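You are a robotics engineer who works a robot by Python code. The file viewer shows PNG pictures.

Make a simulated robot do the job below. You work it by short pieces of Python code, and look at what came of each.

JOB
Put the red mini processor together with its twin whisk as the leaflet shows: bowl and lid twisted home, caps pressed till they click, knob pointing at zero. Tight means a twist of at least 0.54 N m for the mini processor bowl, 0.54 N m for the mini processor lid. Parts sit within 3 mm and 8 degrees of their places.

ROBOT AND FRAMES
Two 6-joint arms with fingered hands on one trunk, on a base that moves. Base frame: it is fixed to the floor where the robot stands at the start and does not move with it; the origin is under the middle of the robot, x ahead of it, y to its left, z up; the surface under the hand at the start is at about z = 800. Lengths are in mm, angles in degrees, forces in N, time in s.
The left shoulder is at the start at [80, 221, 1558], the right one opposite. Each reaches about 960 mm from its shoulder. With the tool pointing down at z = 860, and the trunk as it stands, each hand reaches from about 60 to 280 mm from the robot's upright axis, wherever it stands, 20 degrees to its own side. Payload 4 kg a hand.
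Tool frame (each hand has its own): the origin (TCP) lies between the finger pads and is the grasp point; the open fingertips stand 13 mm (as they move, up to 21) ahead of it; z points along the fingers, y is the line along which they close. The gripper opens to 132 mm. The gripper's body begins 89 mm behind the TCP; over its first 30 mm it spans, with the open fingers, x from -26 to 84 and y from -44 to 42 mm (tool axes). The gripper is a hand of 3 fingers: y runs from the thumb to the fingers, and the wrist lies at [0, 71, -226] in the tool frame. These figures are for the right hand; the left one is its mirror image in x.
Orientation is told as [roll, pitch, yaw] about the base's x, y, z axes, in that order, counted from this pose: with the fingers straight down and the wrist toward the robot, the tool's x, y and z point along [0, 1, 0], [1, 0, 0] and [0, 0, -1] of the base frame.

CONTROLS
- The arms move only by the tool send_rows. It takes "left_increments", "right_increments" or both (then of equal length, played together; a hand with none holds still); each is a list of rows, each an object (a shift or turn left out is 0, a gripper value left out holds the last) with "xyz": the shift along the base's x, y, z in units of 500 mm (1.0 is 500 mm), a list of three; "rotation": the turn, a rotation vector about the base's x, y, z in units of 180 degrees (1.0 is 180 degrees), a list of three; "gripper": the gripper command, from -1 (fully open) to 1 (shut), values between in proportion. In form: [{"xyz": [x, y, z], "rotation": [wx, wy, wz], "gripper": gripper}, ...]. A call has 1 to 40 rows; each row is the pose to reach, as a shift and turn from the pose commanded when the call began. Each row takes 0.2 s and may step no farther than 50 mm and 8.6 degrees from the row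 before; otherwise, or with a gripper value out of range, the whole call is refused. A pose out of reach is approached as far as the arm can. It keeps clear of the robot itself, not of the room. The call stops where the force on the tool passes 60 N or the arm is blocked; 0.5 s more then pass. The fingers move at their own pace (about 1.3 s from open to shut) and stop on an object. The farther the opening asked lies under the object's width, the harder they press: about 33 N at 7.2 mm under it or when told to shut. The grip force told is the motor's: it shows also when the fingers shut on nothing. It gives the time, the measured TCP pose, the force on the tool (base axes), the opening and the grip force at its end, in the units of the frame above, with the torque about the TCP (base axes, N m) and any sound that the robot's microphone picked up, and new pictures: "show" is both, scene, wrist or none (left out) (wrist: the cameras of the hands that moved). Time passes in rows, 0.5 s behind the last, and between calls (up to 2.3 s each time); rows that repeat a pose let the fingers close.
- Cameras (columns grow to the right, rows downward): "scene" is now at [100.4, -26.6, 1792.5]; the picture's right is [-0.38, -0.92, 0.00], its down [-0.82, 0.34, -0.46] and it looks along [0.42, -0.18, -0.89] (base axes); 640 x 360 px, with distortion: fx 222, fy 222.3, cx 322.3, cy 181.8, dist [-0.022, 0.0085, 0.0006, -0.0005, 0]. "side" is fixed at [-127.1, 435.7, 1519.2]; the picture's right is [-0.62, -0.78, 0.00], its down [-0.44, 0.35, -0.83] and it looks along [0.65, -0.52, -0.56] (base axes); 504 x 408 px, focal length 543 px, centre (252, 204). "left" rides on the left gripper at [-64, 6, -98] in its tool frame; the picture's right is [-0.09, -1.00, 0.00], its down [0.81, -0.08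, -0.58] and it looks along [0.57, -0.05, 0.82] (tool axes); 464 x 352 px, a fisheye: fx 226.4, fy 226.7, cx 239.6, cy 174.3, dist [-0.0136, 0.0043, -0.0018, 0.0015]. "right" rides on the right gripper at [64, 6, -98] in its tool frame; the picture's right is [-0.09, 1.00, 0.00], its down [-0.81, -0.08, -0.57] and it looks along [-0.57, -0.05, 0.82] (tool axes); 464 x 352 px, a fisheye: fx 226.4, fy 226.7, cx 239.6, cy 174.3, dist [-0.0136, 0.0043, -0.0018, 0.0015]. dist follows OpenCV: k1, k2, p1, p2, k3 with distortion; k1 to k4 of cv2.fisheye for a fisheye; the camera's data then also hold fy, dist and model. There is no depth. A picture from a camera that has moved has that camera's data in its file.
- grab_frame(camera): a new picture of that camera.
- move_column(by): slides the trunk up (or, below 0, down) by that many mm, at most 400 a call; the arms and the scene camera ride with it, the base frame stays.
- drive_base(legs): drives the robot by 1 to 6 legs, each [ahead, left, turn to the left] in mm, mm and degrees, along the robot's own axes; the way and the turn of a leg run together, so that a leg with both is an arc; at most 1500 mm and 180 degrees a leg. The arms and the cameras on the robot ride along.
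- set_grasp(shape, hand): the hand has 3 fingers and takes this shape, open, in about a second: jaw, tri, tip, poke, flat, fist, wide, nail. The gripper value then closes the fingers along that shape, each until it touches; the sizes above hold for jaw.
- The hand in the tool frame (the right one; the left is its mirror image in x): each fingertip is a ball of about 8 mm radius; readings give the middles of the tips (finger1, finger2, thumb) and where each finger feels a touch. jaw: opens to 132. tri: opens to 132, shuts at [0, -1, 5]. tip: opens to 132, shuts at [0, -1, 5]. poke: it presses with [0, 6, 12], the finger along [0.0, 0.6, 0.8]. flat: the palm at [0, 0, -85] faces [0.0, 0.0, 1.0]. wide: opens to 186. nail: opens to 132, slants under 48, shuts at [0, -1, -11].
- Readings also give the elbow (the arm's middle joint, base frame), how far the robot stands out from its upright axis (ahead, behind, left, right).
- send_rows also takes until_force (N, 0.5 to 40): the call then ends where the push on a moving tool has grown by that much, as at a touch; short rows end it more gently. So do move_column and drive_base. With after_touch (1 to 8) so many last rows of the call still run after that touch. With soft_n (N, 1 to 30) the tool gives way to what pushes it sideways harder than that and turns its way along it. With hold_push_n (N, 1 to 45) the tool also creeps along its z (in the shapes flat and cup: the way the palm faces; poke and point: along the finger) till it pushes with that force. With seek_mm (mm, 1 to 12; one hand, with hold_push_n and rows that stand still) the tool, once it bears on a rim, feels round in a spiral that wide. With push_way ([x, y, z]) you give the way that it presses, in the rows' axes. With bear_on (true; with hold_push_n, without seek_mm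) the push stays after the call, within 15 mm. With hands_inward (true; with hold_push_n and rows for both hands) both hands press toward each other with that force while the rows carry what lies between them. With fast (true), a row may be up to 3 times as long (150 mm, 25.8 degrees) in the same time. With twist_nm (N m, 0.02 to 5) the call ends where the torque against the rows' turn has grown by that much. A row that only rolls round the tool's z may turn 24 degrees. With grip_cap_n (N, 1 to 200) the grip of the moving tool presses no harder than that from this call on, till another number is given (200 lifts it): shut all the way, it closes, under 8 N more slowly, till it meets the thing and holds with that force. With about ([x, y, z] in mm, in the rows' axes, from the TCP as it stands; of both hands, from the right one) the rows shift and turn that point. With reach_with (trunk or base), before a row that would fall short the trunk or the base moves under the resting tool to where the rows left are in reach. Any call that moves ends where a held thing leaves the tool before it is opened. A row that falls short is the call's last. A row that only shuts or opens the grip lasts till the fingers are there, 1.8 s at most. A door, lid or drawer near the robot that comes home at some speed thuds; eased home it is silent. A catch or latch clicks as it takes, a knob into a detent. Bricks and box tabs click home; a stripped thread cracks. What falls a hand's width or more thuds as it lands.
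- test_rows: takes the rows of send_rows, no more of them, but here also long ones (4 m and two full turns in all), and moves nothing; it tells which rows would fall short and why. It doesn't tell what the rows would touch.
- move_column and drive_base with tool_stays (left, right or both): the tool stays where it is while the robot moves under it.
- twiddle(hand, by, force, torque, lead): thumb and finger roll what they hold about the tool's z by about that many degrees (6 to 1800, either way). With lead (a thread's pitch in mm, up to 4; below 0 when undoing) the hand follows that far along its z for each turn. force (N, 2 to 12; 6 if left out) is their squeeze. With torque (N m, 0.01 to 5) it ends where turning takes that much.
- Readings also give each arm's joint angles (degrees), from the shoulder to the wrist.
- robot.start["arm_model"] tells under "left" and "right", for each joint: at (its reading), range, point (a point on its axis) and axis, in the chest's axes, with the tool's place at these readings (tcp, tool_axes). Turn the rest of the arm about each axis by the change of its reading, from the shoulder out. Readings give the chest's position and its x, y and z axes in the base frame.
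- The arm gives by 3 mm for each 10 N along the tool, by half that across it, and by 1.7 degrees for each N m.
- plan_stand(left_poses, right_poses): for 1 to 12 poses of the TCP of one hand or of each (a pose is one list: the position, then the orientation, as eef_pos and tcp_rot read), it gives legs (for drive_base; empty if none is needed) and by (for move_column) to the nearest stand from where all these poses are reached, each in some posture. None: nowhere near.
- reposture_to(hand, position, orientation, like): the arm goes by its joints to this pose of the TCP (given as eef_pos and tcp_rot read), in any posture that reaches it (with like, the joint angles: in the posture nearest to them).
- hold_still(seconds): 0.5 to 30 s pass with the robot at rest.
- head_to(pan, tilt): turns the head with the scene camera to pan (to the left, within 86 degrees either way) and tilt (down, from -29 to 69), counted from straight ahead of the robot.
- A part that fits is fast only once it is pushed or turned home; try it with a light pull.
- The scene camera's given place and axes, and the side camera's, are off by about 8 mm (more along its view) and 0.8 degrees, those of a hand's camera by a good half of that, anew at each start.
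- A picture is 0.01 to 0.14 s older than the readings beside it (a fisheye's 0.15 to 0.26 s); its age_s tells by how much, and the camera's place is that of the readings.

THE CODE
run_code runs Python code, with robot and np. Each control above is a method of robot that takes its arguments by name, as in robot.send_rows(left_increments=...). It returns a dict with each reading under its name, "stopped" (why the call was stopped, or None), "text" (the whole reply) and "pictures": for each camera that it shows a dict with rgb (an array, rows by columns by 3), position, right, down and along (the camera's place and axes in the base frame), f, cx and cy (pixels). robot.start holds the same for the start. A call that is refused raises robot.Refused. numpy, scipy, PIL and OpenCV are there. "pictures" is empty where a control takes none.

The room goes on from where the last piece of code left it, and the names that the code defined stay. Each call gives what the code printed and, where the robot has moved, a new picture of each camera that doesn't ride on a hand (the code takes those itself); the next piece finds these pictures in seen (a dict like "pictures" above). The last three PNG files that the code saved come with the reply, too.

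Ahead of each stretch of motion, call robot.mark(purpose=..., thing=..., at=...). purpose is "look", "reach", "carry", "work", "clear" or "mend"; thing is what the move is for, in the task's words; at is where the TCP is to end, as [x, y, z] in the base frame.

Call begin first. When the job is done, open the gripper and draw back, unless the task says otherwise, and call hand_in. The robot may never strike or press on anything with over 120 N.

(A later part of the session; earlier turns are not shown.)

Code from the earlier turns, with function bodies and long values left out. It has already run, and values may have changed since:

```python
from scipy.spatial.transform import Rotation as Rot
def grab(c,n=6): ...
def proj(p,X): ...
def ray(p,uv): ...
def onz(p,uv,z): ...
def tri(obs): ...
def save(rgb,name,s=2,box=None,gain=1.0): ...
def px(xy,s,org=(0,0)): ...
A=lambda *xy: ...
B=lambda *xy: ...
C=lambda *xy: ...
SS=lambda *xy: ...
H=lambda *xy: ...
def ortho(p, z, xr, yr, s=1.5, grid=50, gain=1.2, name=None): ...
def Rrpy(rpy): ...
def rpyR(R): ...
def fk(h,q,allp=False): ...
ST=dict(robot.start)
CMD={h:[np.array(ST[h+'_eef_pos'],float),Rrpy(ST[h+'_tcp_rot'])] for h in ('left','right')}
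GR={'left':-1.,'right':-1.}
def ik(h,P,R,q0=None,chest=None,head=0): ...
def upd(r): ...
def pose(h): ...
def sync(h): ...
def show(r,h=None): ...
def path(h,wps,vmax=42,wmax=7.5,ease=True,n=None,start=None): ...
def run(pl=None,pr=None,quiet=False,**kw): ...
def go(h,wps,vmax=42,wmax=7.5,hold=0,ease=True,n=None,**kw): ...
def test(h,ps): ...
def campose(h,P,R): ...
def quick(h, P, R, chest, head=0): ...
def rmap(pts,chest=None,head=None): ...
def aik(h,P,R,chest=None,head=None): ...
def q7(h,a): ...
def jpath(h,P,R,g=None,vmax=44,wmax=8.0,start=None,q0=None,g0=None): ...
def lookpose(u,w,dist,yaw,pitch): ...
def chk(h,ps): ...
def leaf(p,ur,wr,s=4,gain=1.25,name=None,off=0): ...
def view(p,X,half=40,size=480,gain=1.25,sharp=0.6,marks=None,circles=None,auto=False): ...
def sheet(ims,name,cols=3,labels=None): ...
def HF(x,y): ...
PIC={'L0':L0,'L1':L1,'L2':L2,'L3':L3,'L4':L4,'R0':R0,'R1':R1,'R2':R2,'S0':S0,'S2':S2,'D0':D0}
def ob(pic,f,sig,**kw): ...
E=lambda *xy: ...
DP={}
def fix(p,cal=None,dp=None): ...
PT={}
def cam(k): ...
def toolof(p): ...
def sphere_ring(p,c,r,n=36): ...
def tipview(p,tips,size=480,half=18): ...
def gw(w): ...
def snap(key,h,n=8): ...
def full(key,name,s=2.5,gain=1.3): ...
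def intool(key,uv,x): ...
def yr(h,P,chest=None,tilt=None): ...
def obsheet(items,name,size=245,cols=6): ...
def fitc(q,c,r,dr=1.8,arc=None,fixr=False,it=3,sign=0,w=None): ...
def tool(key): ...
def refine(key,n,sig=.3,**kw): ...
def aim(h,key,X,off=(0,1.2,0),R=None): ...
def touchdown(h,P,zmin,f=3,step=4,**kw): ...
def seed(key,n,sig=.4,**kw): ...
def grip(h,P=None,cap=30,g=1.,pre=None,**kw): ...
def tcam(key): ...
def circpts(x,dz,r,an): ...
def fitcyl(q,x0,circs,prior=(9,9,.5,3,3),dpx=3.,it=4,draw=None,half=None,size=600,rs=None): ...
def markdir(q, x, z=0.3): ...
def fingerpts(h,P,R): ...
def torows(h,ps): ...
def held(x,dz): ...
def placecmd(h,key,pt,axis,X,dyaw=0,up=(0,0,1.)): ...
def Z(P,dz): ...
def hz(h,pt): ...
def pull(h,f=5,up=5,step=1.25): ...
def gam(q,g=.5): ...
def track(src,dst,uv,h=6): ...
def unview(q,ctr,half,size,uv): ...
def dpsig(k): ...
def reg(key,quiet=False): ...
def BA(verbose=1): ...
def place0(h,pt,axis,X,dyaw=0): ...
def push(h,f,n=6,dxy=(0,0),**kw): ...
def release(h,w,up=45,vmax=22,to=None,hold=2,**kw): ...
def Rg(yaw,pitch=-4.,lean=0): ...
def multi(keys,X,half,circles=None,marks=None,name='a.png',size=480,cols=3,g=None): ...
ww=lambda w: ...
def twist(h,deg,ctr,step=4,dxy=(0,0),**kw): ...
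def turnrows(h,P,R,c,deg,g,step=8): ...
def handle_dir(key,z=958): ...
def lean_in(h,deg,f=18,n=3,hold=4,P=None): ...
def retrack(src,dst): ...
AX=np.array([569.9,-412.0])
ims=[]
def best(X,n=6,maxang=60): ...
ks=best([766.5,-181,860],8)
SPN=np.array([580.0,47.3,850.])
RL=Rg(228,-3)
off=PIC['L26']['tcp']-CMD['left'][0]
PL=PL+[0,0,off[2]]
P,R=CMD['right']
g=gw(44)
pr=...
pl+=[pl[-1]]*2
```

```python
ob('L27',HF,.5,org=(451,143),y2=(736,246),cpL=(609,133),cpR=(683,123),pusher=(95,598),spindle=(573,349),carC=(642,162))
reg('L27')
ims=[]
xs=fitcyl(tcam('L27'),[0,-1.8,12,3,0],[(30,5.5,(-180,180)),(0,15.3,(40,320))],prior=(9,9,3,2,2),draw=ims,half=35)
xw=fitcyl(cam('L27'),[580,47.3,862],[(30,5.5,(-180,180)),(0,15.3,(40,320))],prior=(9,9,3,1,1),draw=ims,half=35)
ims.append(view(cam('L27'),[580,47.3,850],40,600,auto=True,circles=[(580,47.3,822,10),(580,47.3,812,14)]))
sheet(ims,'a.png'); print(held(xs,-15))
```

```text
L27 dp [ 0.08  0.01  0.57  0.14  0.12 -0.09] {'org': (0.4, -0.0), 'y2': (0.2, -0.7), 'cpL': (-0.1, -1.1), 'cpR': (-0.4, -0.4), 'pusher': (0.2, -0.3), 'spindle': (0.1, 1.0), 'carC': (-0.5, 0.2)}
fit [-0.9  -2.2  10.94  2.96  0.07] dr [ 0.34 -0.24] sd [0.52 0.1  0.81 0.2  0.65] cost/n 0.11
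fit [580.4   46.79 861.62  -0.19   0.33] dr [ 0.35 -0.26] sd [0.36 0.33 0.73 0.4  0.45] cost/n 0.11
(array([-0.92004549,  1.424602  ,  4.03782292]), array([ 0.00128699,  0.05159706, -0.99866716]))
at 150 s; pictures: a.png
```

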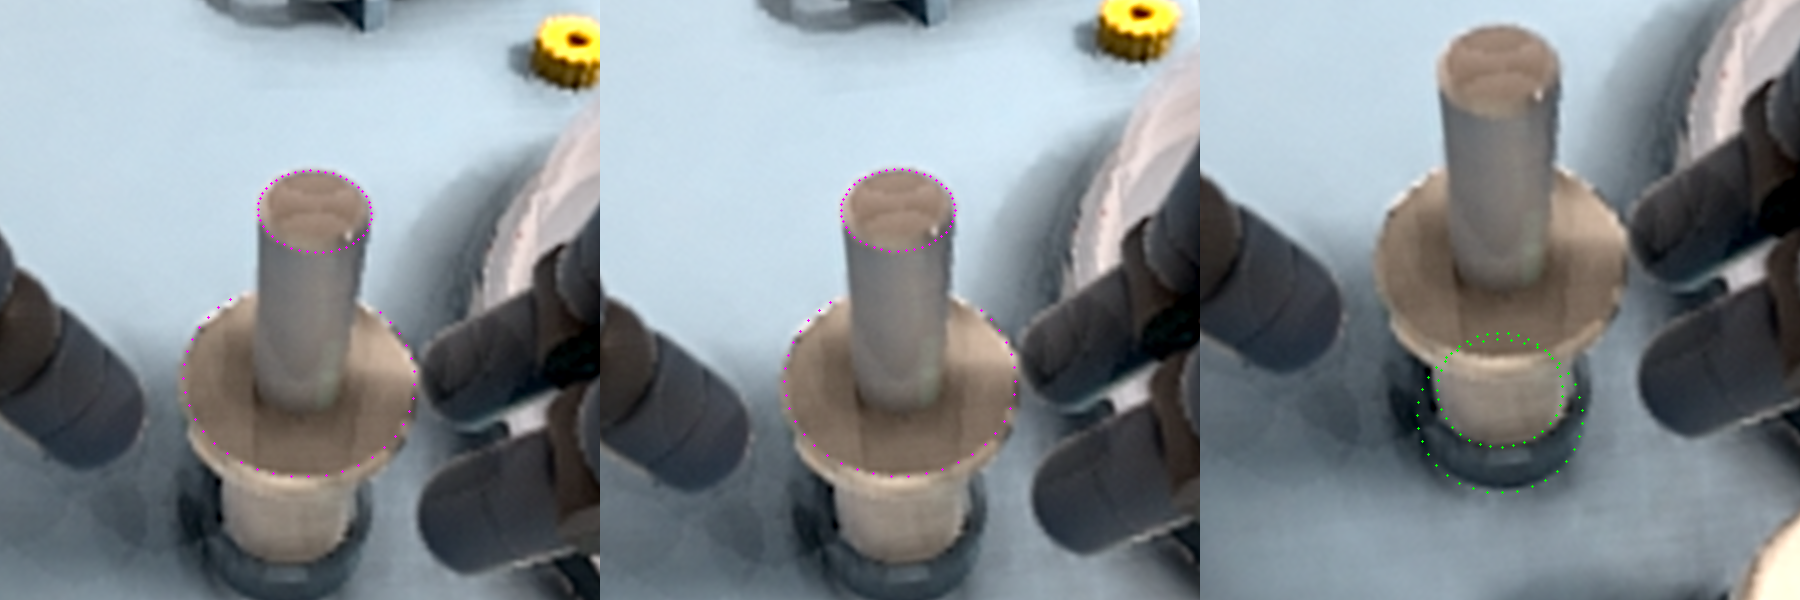

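```python
P,R=CMD['left']
robot.mark(purpose='reach',thing='spindle',at=P.tolist())
r=grip('left',P+R@np.array([-0.7,-0.3,0.8]),cap=20)
snap('L28','left'); ims=[]
xs=fitcyl(tcam('L28'),[0,-2.2,11.7,3,0],[(30,5.8,(-180,180)),(0,15.05,(40,320))],prior=(9,9,1,2,2),draw=ims,half=35)
sheet(ims,'a.png'); print(held(xs,-48))
```

```text
t=152.1 stop=None
 left pos [582.2, 49.1, 848.2] rot [0.2, -3.4, -132.1] F [0.2, -0.6, -0.5] T [-0.02, 0.0, 0.02] w 11.8 g 14.2 q [6.8, 0.2, 0.0, 107.0, -25.4, -80.3, -136.3]
  left_mean force: [0.21, 0.03, 0.17]
  left_touch: [[-7.8, 8.9, 4.3], [7.5, 9.9, 4.4], [-0.5, -8.1, 4.2]]
  right_mean force: [-0.08, -0.02, -0.05]
  left joints allow a turn about the tool's z of: [30.0, -60.0]
[[-12.0, 12.5, 4.3], [12.0, 14.0, 5.1], [-0.4, -14.7, 4.0]]
L28 tcp [582.   49.2 848.7] read-cam [ 0.3 -0.2 -1. ] tcp-cmd [-0.   0.2  0.3]
fit [ 0.2  -3.09 12.02  3.61  0.82] dr [0.13 0.01] sd [0.43 0.09 0.61 0.19 0.49] cost/n 0.12
(array([-0.48992556,  0.07100193, 35.88287177]), array([ 0.01438045,  0.06296721, -0.99791199]))
at 152 s; pictures: scene, side, a.png
```

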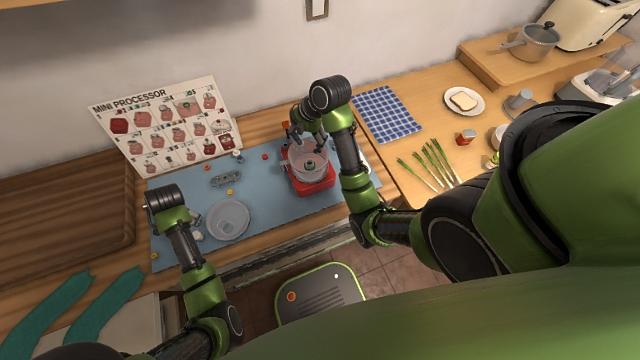

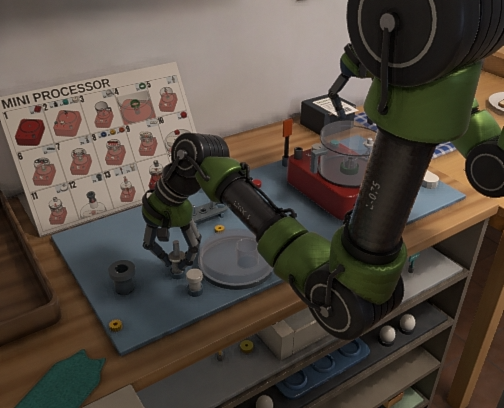

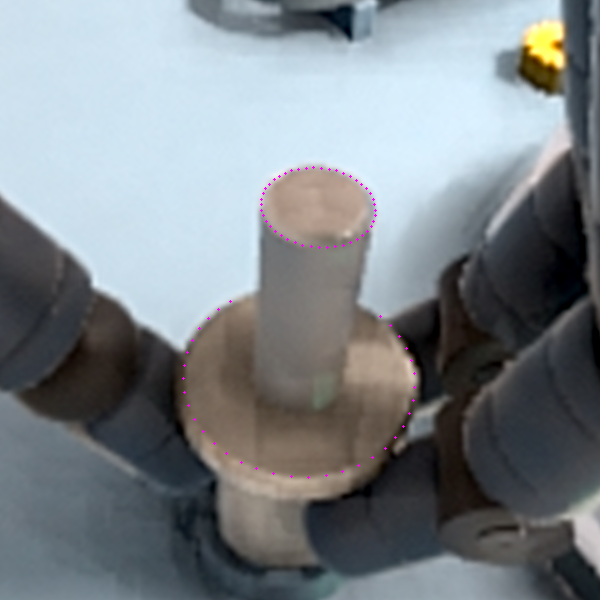

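```python
def jpath2(h,P,R,g=None,fast=3.,vmax=44,wmax=8.2):
    P0,R0_=CMD[h]; q0=np.array(ST[h+'_joint angles'],float)
    a,m=aik(h,P,R); q1=q7(h,a)
    ch=np.array(ST['chest position'])+[3,0,-2.]; Rc=Rot.from_euler('z',ST['robot x, y, heading'][2],degrees=True).as_matrix()
    def F_(q):
        p,r=fk(h,q); return ch+Rc@p,Rc@r
    p0,r0=F_(q0); p1,r1=F_(q1)
    e0=(P0-p0,Rot.from_matrix(R0_@r0.T).as_rotvec()); e1=(np.array(P)-p1,Rot.from_matrix(R@r1.T).as_rotvec())
    def G(a):
        b=1-(1-a)**fast; q=q0+b*(q1-q0); q[-1]=q0[-1]+a*(q1[-1]-q0[-1])
        p,r=F_(q); return p+e0[0]*(1-a)+e1[0]*a, Rot.from_rotvec(e0[1]*(1-a)+e1[1]*a).as_matrix()@r
    al=np.linspace(0,1,201); gs=[G(a) for a in al]
    L=np.r_[0,np.cumsum([max(np.linalg.norm(gs[i+1][0]-gs[i][0])/vmax,np.degrees(Rot.from_matrix(gs[i+1][1]@gs[i][1].T).magnitude())/wmax) for i in range(200)])]
    N=int(np.ceil(L[-1]+1.5)); w=np.ones(N); w[0]=.5; w[-1]=.35; w[-2]=.75
    s=np.cumsum(w)/w.sum()*L[-1]; aa=np.interp(s,L,al)
    g0=GR[h]; g=g0 if g is None else g
    print('q',q0,q1.round(1))
    return [[*G(a),g0+(g-g0)*a] for a in aa]
print(yr('right',np.array([650,-680,980.])))
pr=jpath2('right',[650,-680,980.],Rg(135,-3),gw(36),fast=4)
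print(len(pr))
for p in pr[::3]: print(p[0].round(0),rpyR(p[1]),(p[0]+p[1]@[0,71,-226]).round(0))
```

```text
+65..146 -166..248
q [  -2.9   12.8    0.   123.    26.7 -103.2  150.3] [  16.7   26.     0.    94.1  -14.1  -85.8 -159.6]
39
[ 584. -431. 1020.] [   3.25223607   -1.35395241 -137.60443098] [ 526. -466. 1247.]
[ 643. -546. 1017.] [  22.34865286  -10.96172029 -133.56553136] [ 560. -508. 1235.]
[ 681. -642. 1034.] [  37.37632226  -26.64256472 -126.85129089] [ 581. -547. 1226.]
[ 710. -704. 1058.] [  45.82018709  -44.62397713 -117.17961697] [ 594. -576. 1220.]
[ 738. -733. 1077.] [ 44.13990625 -62.34938126 -99.37213727] [ 601. -598. 1215.]
[ 763. -737. 1086.] [ 12.09060653 -74.82184334 -51.72804565] [ 605. -613. 1212.]
[ 780. -724. 1083.] [-39.15202112 -69.56891017  15.63722543] [ 607. -624. 1211.]
[ 786. -701. 1069.] [-50.68357228 -55.08635881  44.64000103] [ 608. -630. 1210.]
[ 778. -676. 1049.] [-48.57949611 -40.15701967  62.08359241] [ 609. -634. 1209.]
[ 758. -657. 1026.] [-41.58894245 -26.61185027  77.41878263] [ 609. -636. 1209.]
[ 728. -648. 1005.] [-31.62118054 -15.37001696  93.15444364] [ 609. -637. 1209.]
[ 694. -653.  988.] [-19.30757151  -7.31952357 110.10730607] [ 609. -638. 1209.]
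[ 661. -671.  981.] [ -5.32902342  -3.32383771 128.21125561] [ 608. -638. 1209.]
at 152 s; pictures: none, as the robot has not moved
```

```python
sp_pt,sp_ax=held(xs,-48)
Pt,Rt=place0('left',sp_pt,sp_ax,[AX[0],AX[1],956],dyaw=-33)
P,R=CMD['left']
pl=path('left',[(Z(P,22),None,None)],vmax=9,ease=False)
pl+=path('left',[(Z(P,90)+[0,-15,0],None,None),(np.array([574,-250,1040.]),Rg(208,-3),None),(np.array([Pt[0],Pt[1]+25,1040.]),Rt,None),(Z(Pt,30),Rt,None),(Pt,Rt,None)],vmax=28,start=(pl[-1][0],pl[-1][1]))
print(len(pl),Pt,rpyR(Rt))
pr=pr+[pr[-1]]
assert chk('left',pl)
robot.mark(purpose='carry',thing='spindle',at=Pt.tolist())
r=run(pl,pr)
snap('L29','left'); full('L29','a.png'); snap('R34','right'); full('R34','b.png')
```

```text
25 [ 572.14458426 -411.37247708  991.81052375] [   0.8255617    -3.6101113  -165.04759688]
left reach margin 154 bend max 112 roll 127..141
t=161.2 stop=None
 left pos [570.9, -411.0, 992.8] rot [1.0, -3.7, -164.9] F [-0.2, 0.0, 0.7] T [0.0, 0.0, 0.02] w 12.3 g 20.4 q [-45.3, 30.6, 0.0, 89.3, -32.5, -99.7, -126.4]
 right pos [649.6, -681.5, 979.2] rot [-0.4, -3.0, 135.0] F [-0.6, 0.7, 1.3] T [0.05, -0.01, 0.03] w 37.2 g 0.1 q [17.4, 25.5, 0.0, 95.4, -13.6, -86.2, -159.8]
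  left_touch: [[-8.4, 9.0, 3.7], [8.0, 9.6, 4.8], [0.0, -8.0, 3.5]]
  left joints allow a turn about the tool's z of: [50.0, -30.0]
  right joints allow a turn about the tool's z of: [70.0, -10.0]
L29 tcp [ 571.6 -411.3  993.1] read-cam [-1.4  0.6 -0.6] tcp-cmd [-0.5  0.1  1.3]
R34 tcp [ 649.8 -681.3  979.6] read-cam [-0.4 -0.3 -0.9] tcp-cmd [-0.2 -1.3 -0.4]
at 161 s; pictures: scene, side, a.png, b.png
```

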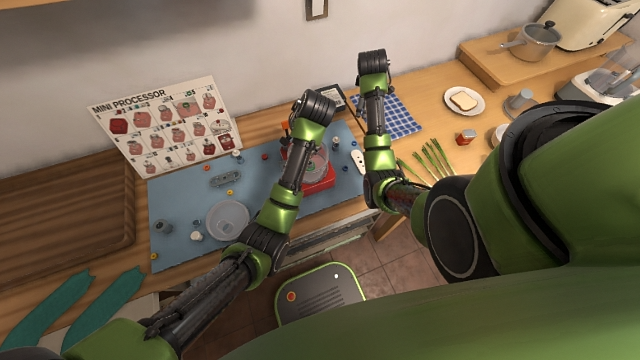

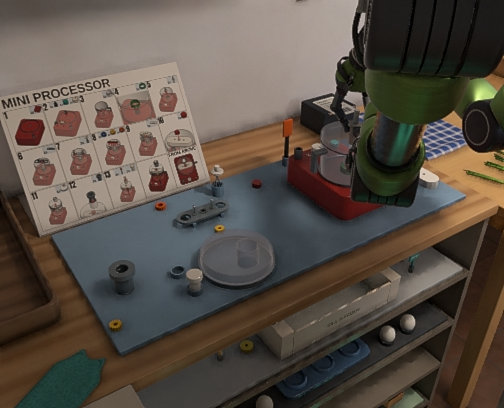

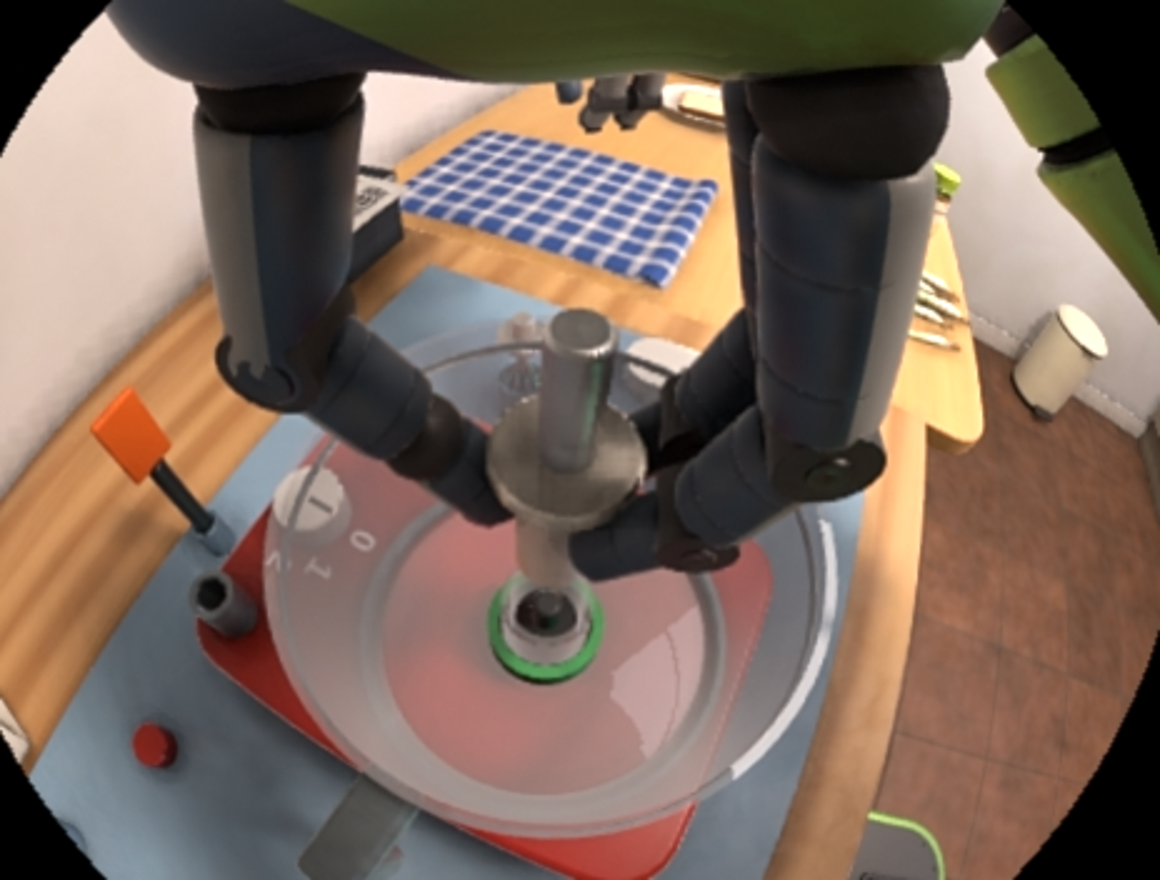

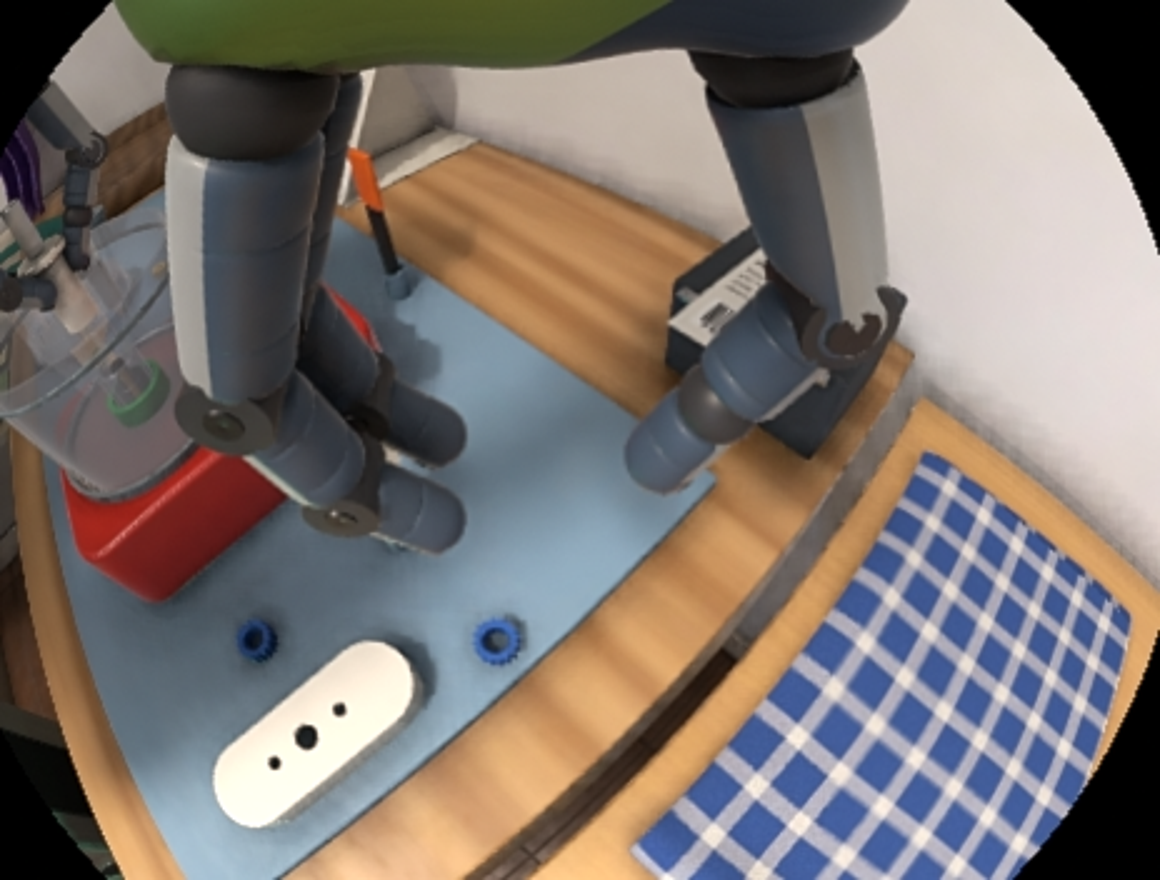

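```python
ob('L29',HF,.5,sock=(210,594),d0=(362,541),red=(151,745),matBR=(428,266),knobP=(307,499),coupP=(546,603))
ob('R34',HF,.5,blueA=(256,637),blueB=(497,640),covC=(306,737),covN=(274,763),covF=(339,709),matBR=(716,481))
reg('L29'); reg('R34')
ims=[]
xs=fitcyl(tcam('L29'),[0,-3.3,12,3.6,0.8],[(30,5.85,(-180,180)),(0,15.05,(40,320))],prior=(9,9,1,4,4),draw=ims,half=35,rs=.1)
sp_pt,sp_ax=held(xs,-48); Pm,Rm=tool('L29'); B=Pm+Rm@sp_pt; print(sp_pt,'bottom',B.round(1),'axis',(Rm@sp_ax).round(3))
T_=Pm+Rm@held(xs,30)[0]; Fl=Pm+Rm@held(xs,0)[0]
cir=[(*B,10),(*Fl,15),(*T_,5.8),(AX[0],AX[1],921.5,15.3),(AX[0],AX[1],918.5,4.8)]
ims.append(view(cam('L29'),[AX[0],AX[1],925],35,600,auto=True,circles=cir))
ims.append(view(cam('R34'),[AX[0],AX[1],965],80,600,auto=True,circles=cir))
sheet(ims,'a.png')
```

```text
L29 dp [ 0.99 -1.25 -0.37 -0.03 -0.01 -0.03] {'sock': (-0.1, 0.1), 'd0': (0.0, -0.2), 'red': (0.3, 0.2), 'matBR': (-0.1, 0.1), 'knobP': (-0.9, -1.0), 'coupP': (0.6, 1.1)}
R34 dp [ 0.13  0.82  0.66  0.08 -0.05  0.09] {'blueA': (0.6, -0.6), 'blueB': (0.5, 0.1), 'covC': (-0.1, 0.2), 'covN': (-0.1, 0.2), 'covF': (-0.2, -0.1), 'matBR': (-0.2, 0.7)}
fit [ 0.42 -3.07 12.15  2.77  3.28] dr [-0.07  0.05] sd [0.27 0.09 0.39 0.23 0.47] cost/n 0.15
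[-2.32551188  0.7491682  35.7123844 ] bottom [ 569.2 -411.8  957.1] axis [ 0.025 -0.033  0.999]
at 161 s; pictures: a.png
```

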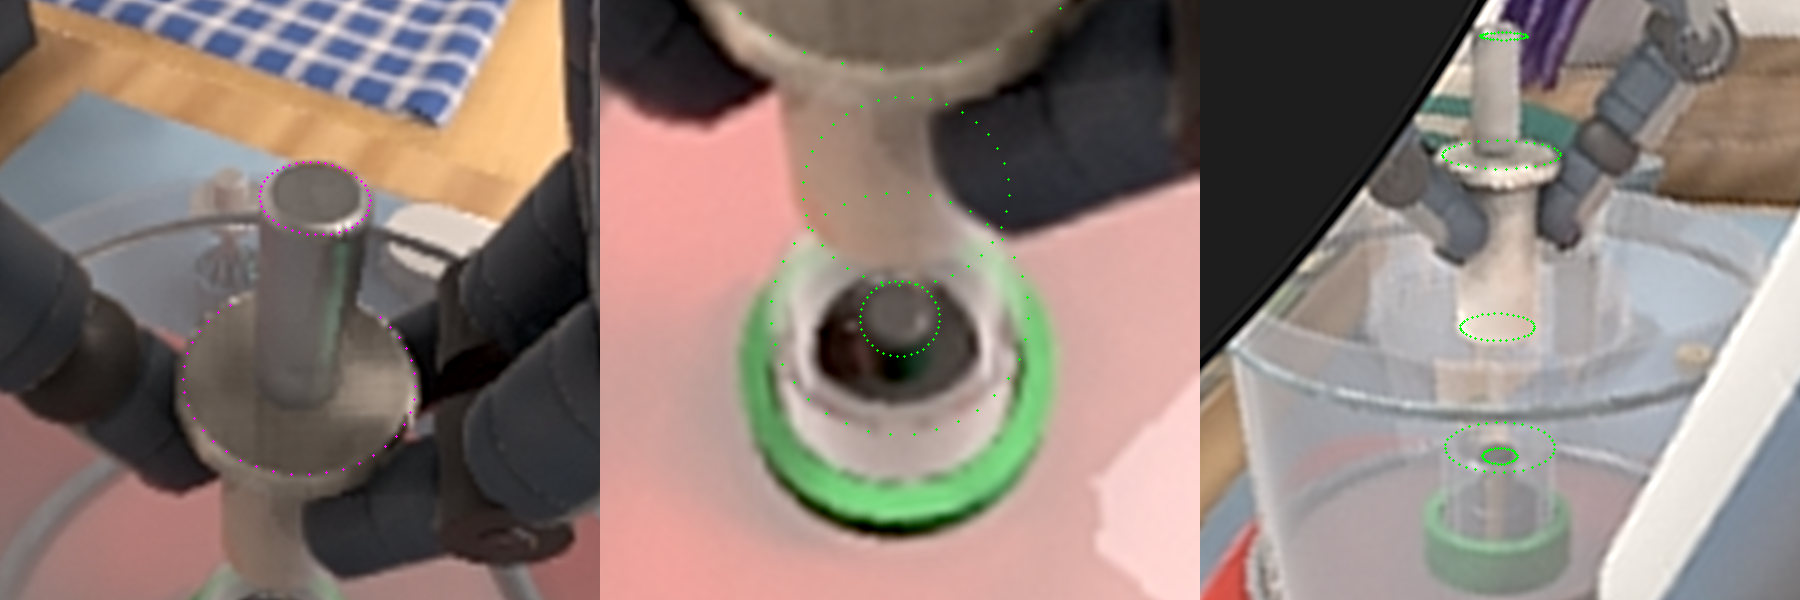

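```python
snap('R35','right',16); DP['R35']=DP['R34']; PIC['R34']['rgb']=(PIC['R34']['rgb']+2*PIC['R35']['rgb'])/3; del PIC['R35']
p=grab('left',16); PIC['L29']['rgb']=(PIC['L29']['rgb']+2*p['rgb'])/3
def chroma(q,w,k=6):
    q=dict(q); im=q['rgb']; v=(im@np.array(w,float))/(im.sum(-1)+20); q['rgb']=np.repeat(v[...,None],3,-1)*300+128; return q
ims=[view(cam('L29'),B+[0,0,8],22,700,auto=True),view(chroma(cam('L29'),[0,1,-1]),B+[0,0,8],22,700,auto=True,circles=[(*B,10)]),view(cam('R34'),B+[0,0,5],45,700,auto=True,marks=[B])]
sheet(ims,'a.png')
```

```text
R35 tcp [ 649.8 -681.3  979.6] read-cam [-0.4 -0.3 -0.9] tcp-cmd [-0.2 -1.3 -0.4]
at 161 s; pictures: none, as the robot has not moved
```

View /tmp/a.png

```text
The path /tmp/a.png does not exist. Please provide a valid path.
```

```python
import os; print(os.getcwd())
sheet(ims,'b.png')
```

```text
/workdir/runs/start0
at 161 s; pictures: none, as the robot has not moved
```

View /workdir/runs/start0/b.png

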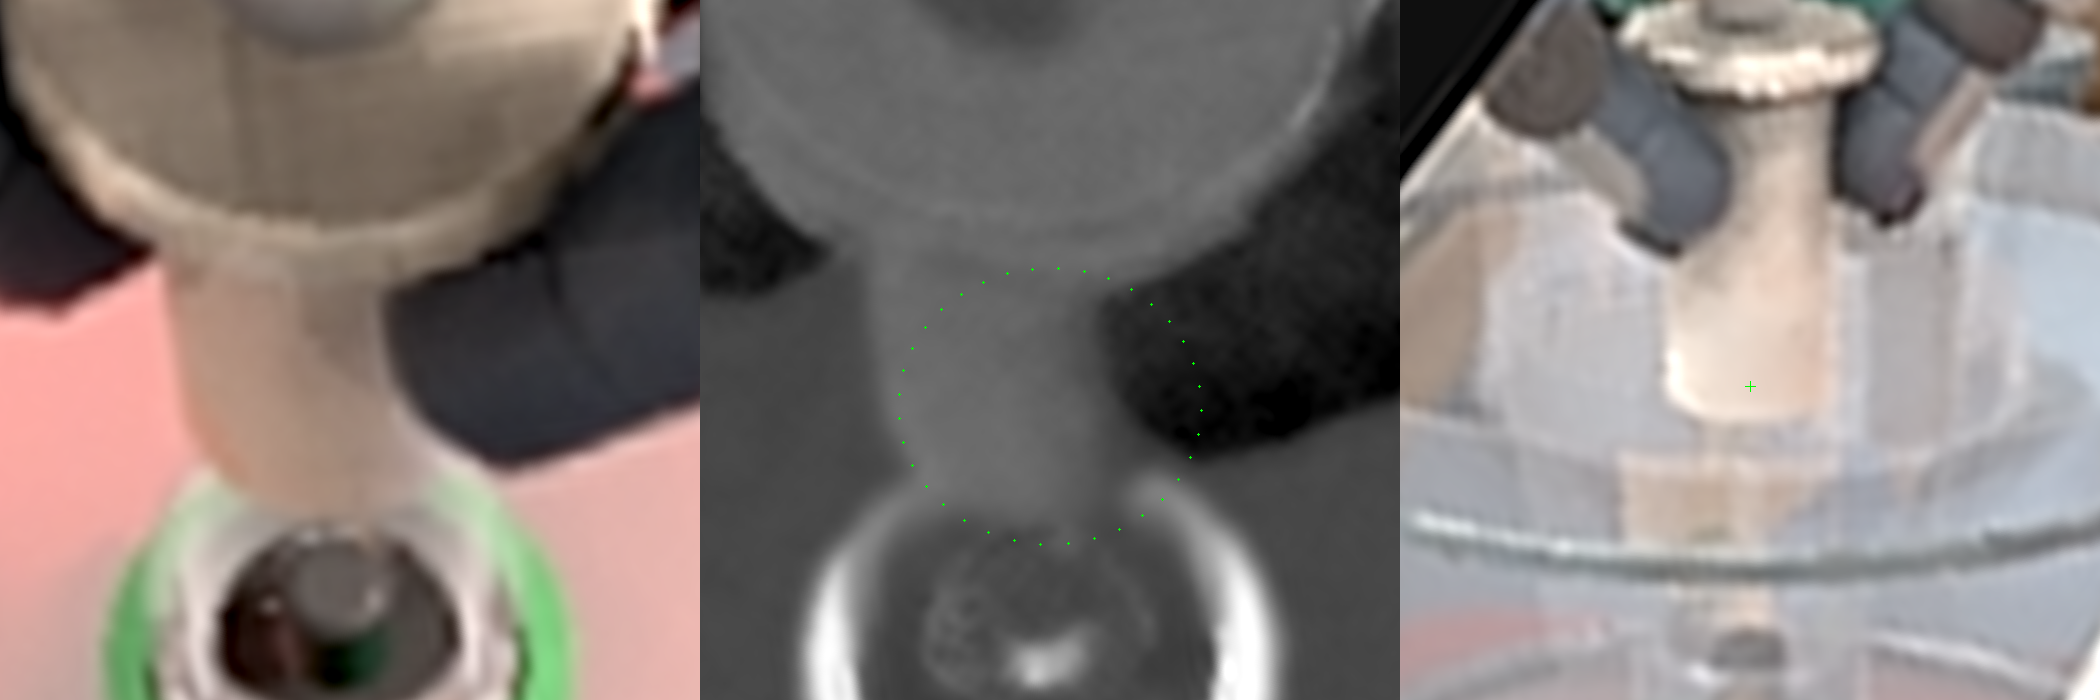

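```python
ims=[]
for k in ['L28','L29']:
    ims.append(view(tcam(k),[0,-3,22],30,800,auto=True,circles=[(0.63,-4.98,42,5.85),(0.2,-3.09,12.02,15.05),(-0.5,-0.07,-36.8,10.5)]))
sheet(ims,'c1.png')
```

```text
at 161 s; pictures: c1.png
```

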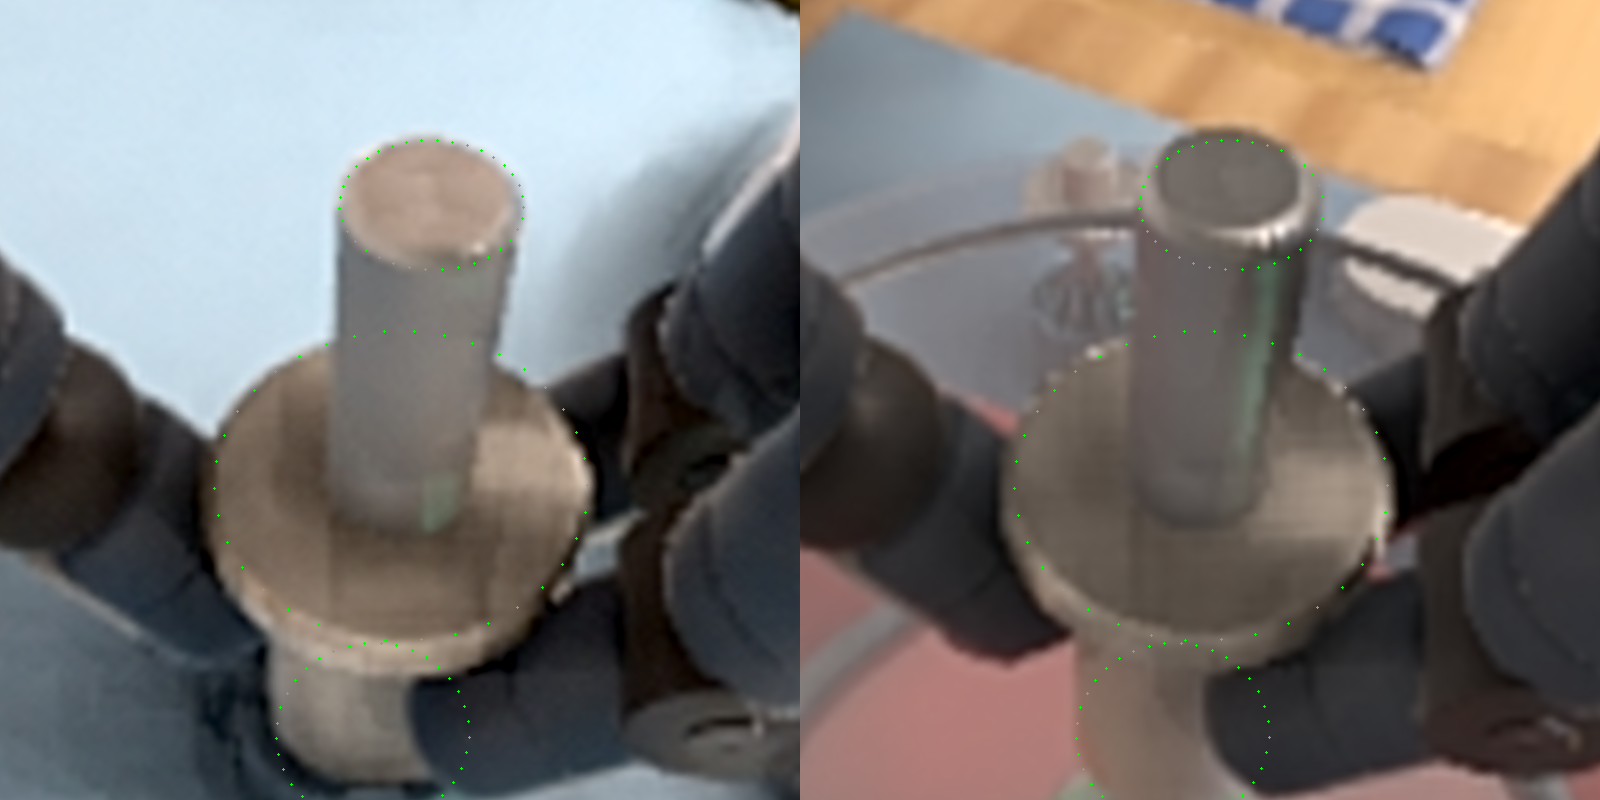

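```python
xs=np.array([0.45,-3.15,12.1,3.3,0.9]); sp_pt,sp_ax=held(xs,-48.8); print(sp_pt)
Pt,Rt=placecmd('left','L29',sp_pt,sp_ax,[AX[0]+.1,AX[1]-.1,926]); print(Pt,CMD['left'][0],rpyR(Rt))
robot.mark(purpose='carry',thing='spindle',at=Z(Pt,-21).tolist())
ps=path('left',[(Pt,Rt,None)],vmax=5,ease=False)
ps+=[[Z(Pt,-d),Rt,GR['left']] for d in np.arange(3,27,3)]
r=run(ps,None,until_force=4); print(hz('left',sp_pt))
```

```text
[-0.31609336  0.34099103 36.61306364]
[ 571.8565284  -409.97158225  961.57198675] [ 572.14458426 -411.37247708  991.81052375] [   0.66699003   -3.24480311 -165.03811666]
t=165.0 stop=stopped in row 15 (left hand): the force on the tool changed by as much as was asked; the commanded pose now lies on the row's line, as far along as the tool got
 left pos [571.7, -410.2, 942.6] rot [0.4, -3.4, -164.9] F [0.4, -0.5, 0.3] T [-0.03, 0.03, 0.0] w 11.6 g 16.2 q [-45.3, 27.9, 0.0, 84.9, -32.5, -93.8, -122.9]
  left_touch: [[-8.5, 8.1, 4.1], [7.8, 9.4, 5.6], [-0.1, -7.8, 4.1]]
  left joints allow a turn about the tool's z of: [50.0, -40.0]
  stopped in row 15 (left hand): the force on the tool changed by as much as was asked; the commanded pose now lies on the row's line, as far along as the tool got
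[ 569.3 -410.8  906.1]
at 165 s; pictures: scene, side
```

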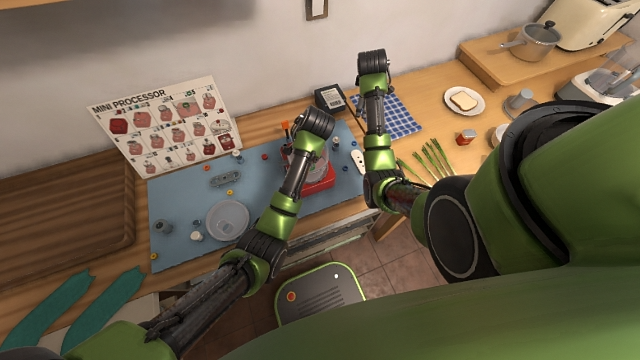

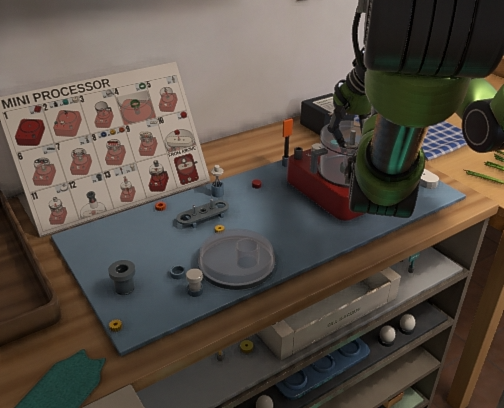

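```python
snap('L30','left'); snap('R35','right'); DP['R35']=DP['R34']
robot.mark(purpose='work',thing='spindle',at=CMD['left'][0].tolist())
r=push('left',24,n=8,grip_cap_n=33); print(hz('left',sp_pt),r['left_fingertips'])
snap('L31','left'); snap('R36','right'); DP['R36']=DP['R34']
ims=[view(cam(k),[AX[0],AX[1],940],60,600,auto=True,circles=[(AX[0],AX[1],905,10.5),(AX[0],AX[1],954,15),(AX[0],AX[1],984,5.8)]) for k in ['R35','R36']]
ims+=[view(tcam(k),[0,-3,15],35,600,auto=True,circles=[(0.63,-4.98,42,5.85),(0.2,-3.09,12.02,15.05)]) for k in ['L30','L31']]
sheet(ims,'c2.png',cols=2)
```

```text
L30 tcp [ 572.2 -410.9  942.6] read-cam [-1.   1.4  0.1] tcp-cmd [ 0.5 -0.7 -0. ]
R35 tcp [ 651.1 -680.3  979.2] read-cam [-0.6  0.6 -0.8] tcp-cmd [ 1.1 -0.3 -0.8]
t=166.8 stop=None
 left pos [572.8, -411.2, 939.7] rot [1.0, -3.3, -164.9] F [-2.8, 3.1, 24.0] T [-0.05, 0.11, -0.01] w 13.2 g 32.4 q [-45.2, 27.9, 0.0, 84.1, -32.3, -92.9, -122.4]
  left_mean force: [-1.07, 1.16, 18.23]
  left_touch: [[-6.7, 9.5, 4.6], [8.1, 10.1, 5.0], [-0.1, -6.8, 2.8]]
  right_mean force: [0.08, -0.13, 0.06]
  left joints allow a turn about the tool's z of: [50.0, -40.0]
[ 570.5 -412.1  903.2] [[-11.8, 11.9, 4.2], [12.4, 13.5, 4.7], [0.0, -12.1, 2.4]]
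L31 tcp [ 572.4 -410.7  939.8] read-cam [ 0.7 -0.9 -0.2] tcp-cmd [-0.4  0.5  0.1]
R36 tcp [ 649.4 -680.1  980. ] read-cam [ 0.8 -0.8  0.1] tcp-cmd [-0.6 -0.1 -0. ]
at 167 s; pictures: scene, side, c2.png
```

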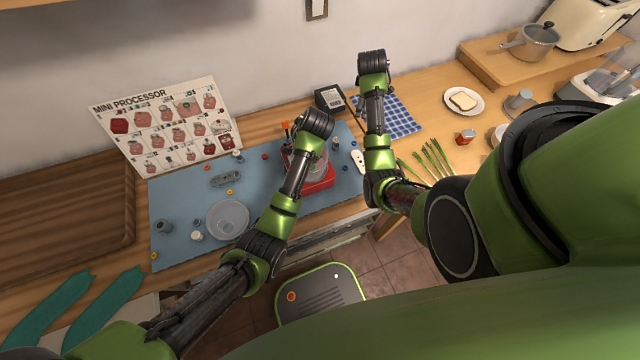

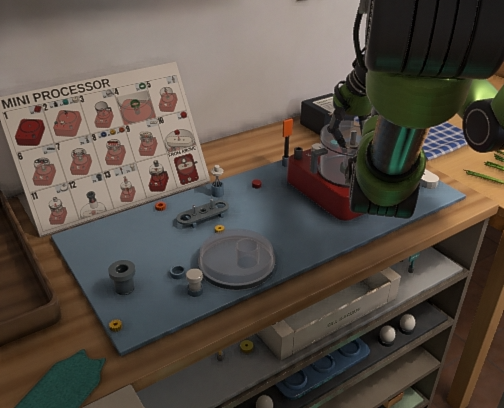

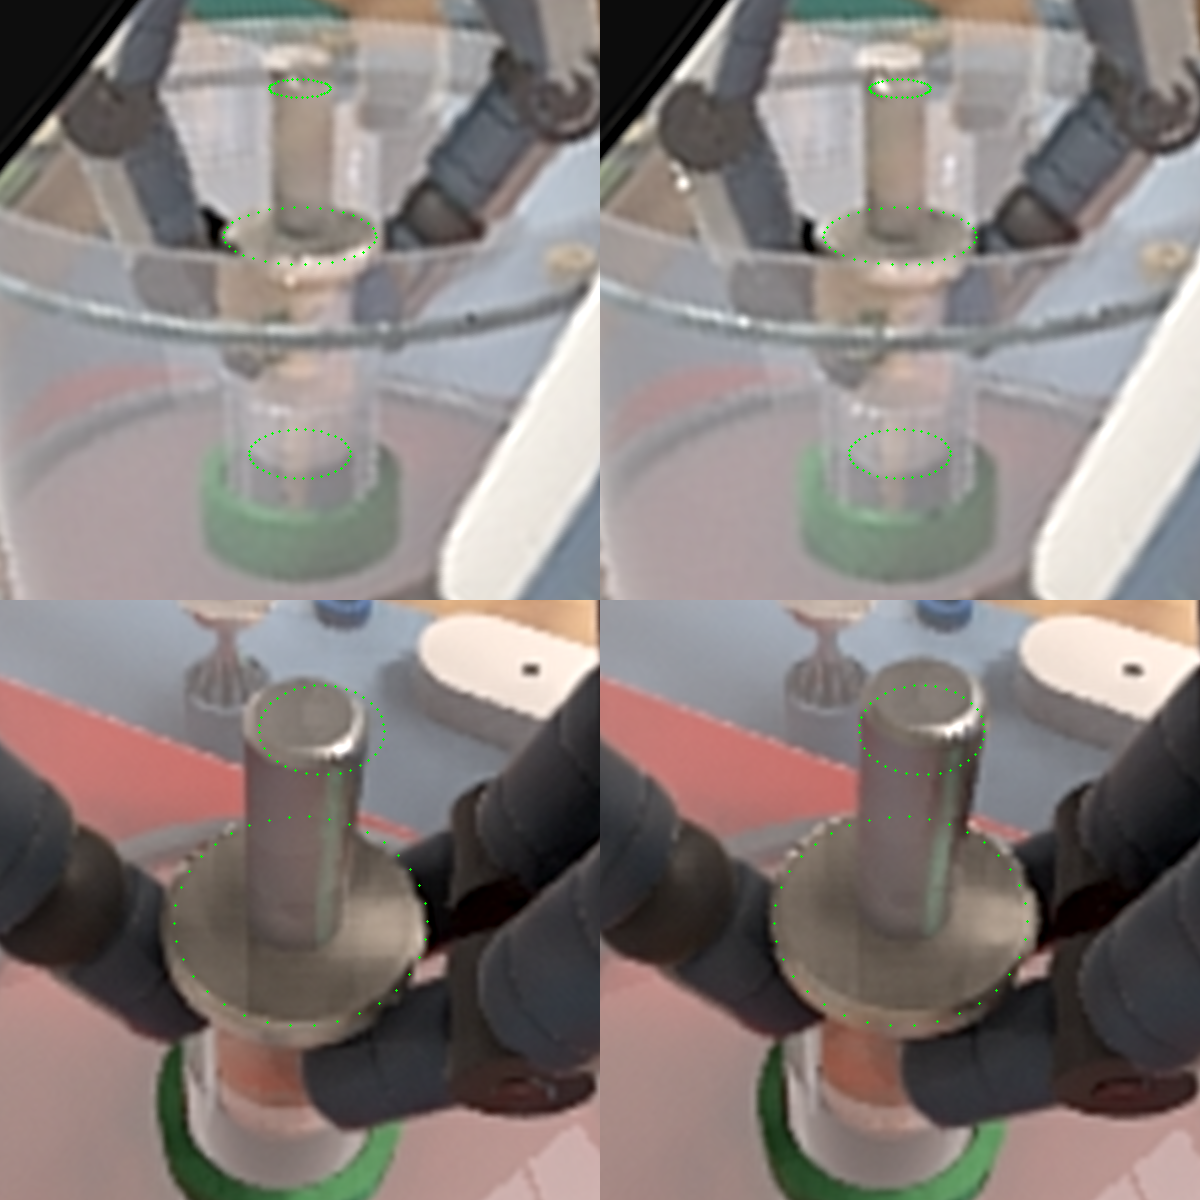

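```python
ob('R33',HF,.6,y2=(866,380),org=(1019,430),red=(904,622),sock=(849,669),blueA=(347,806),covN=(231,840),knobP=(760,782),d0=(706,750),beat1=(1021,485))
reg('R33')
ims=[]
for k in ['L26','L27','R33','R0']:
    ims.append(ortho(cam(k),830,(660,760),(-175,-25),s=6,grid=10,gain=1.3))
sheet(ims,'c3.png',cols=2)
view(cam('L27'),[707,-100,828],70,1200,auto=True).crop((0,300,1200,900)).save('c4.png')
```

```text
R33 dp [-0.54  0.02  1.03  0.03  0.06  0.01] {'y2': (-0.2, 0.2), 'org': (0.2, -0.1), 'red': (0.3, -0.0), 'sock': (-0.7, -1.6), 'blueA': (1.0, -0.1), 'covN': (0.0, 0.2), 'knobP': (0.1, 0.5), 'd0': (-0.0, 0.3), 'beat1': (-0.1, 1.1)}
at 167 s; pictures: c3.png, c4.png
```

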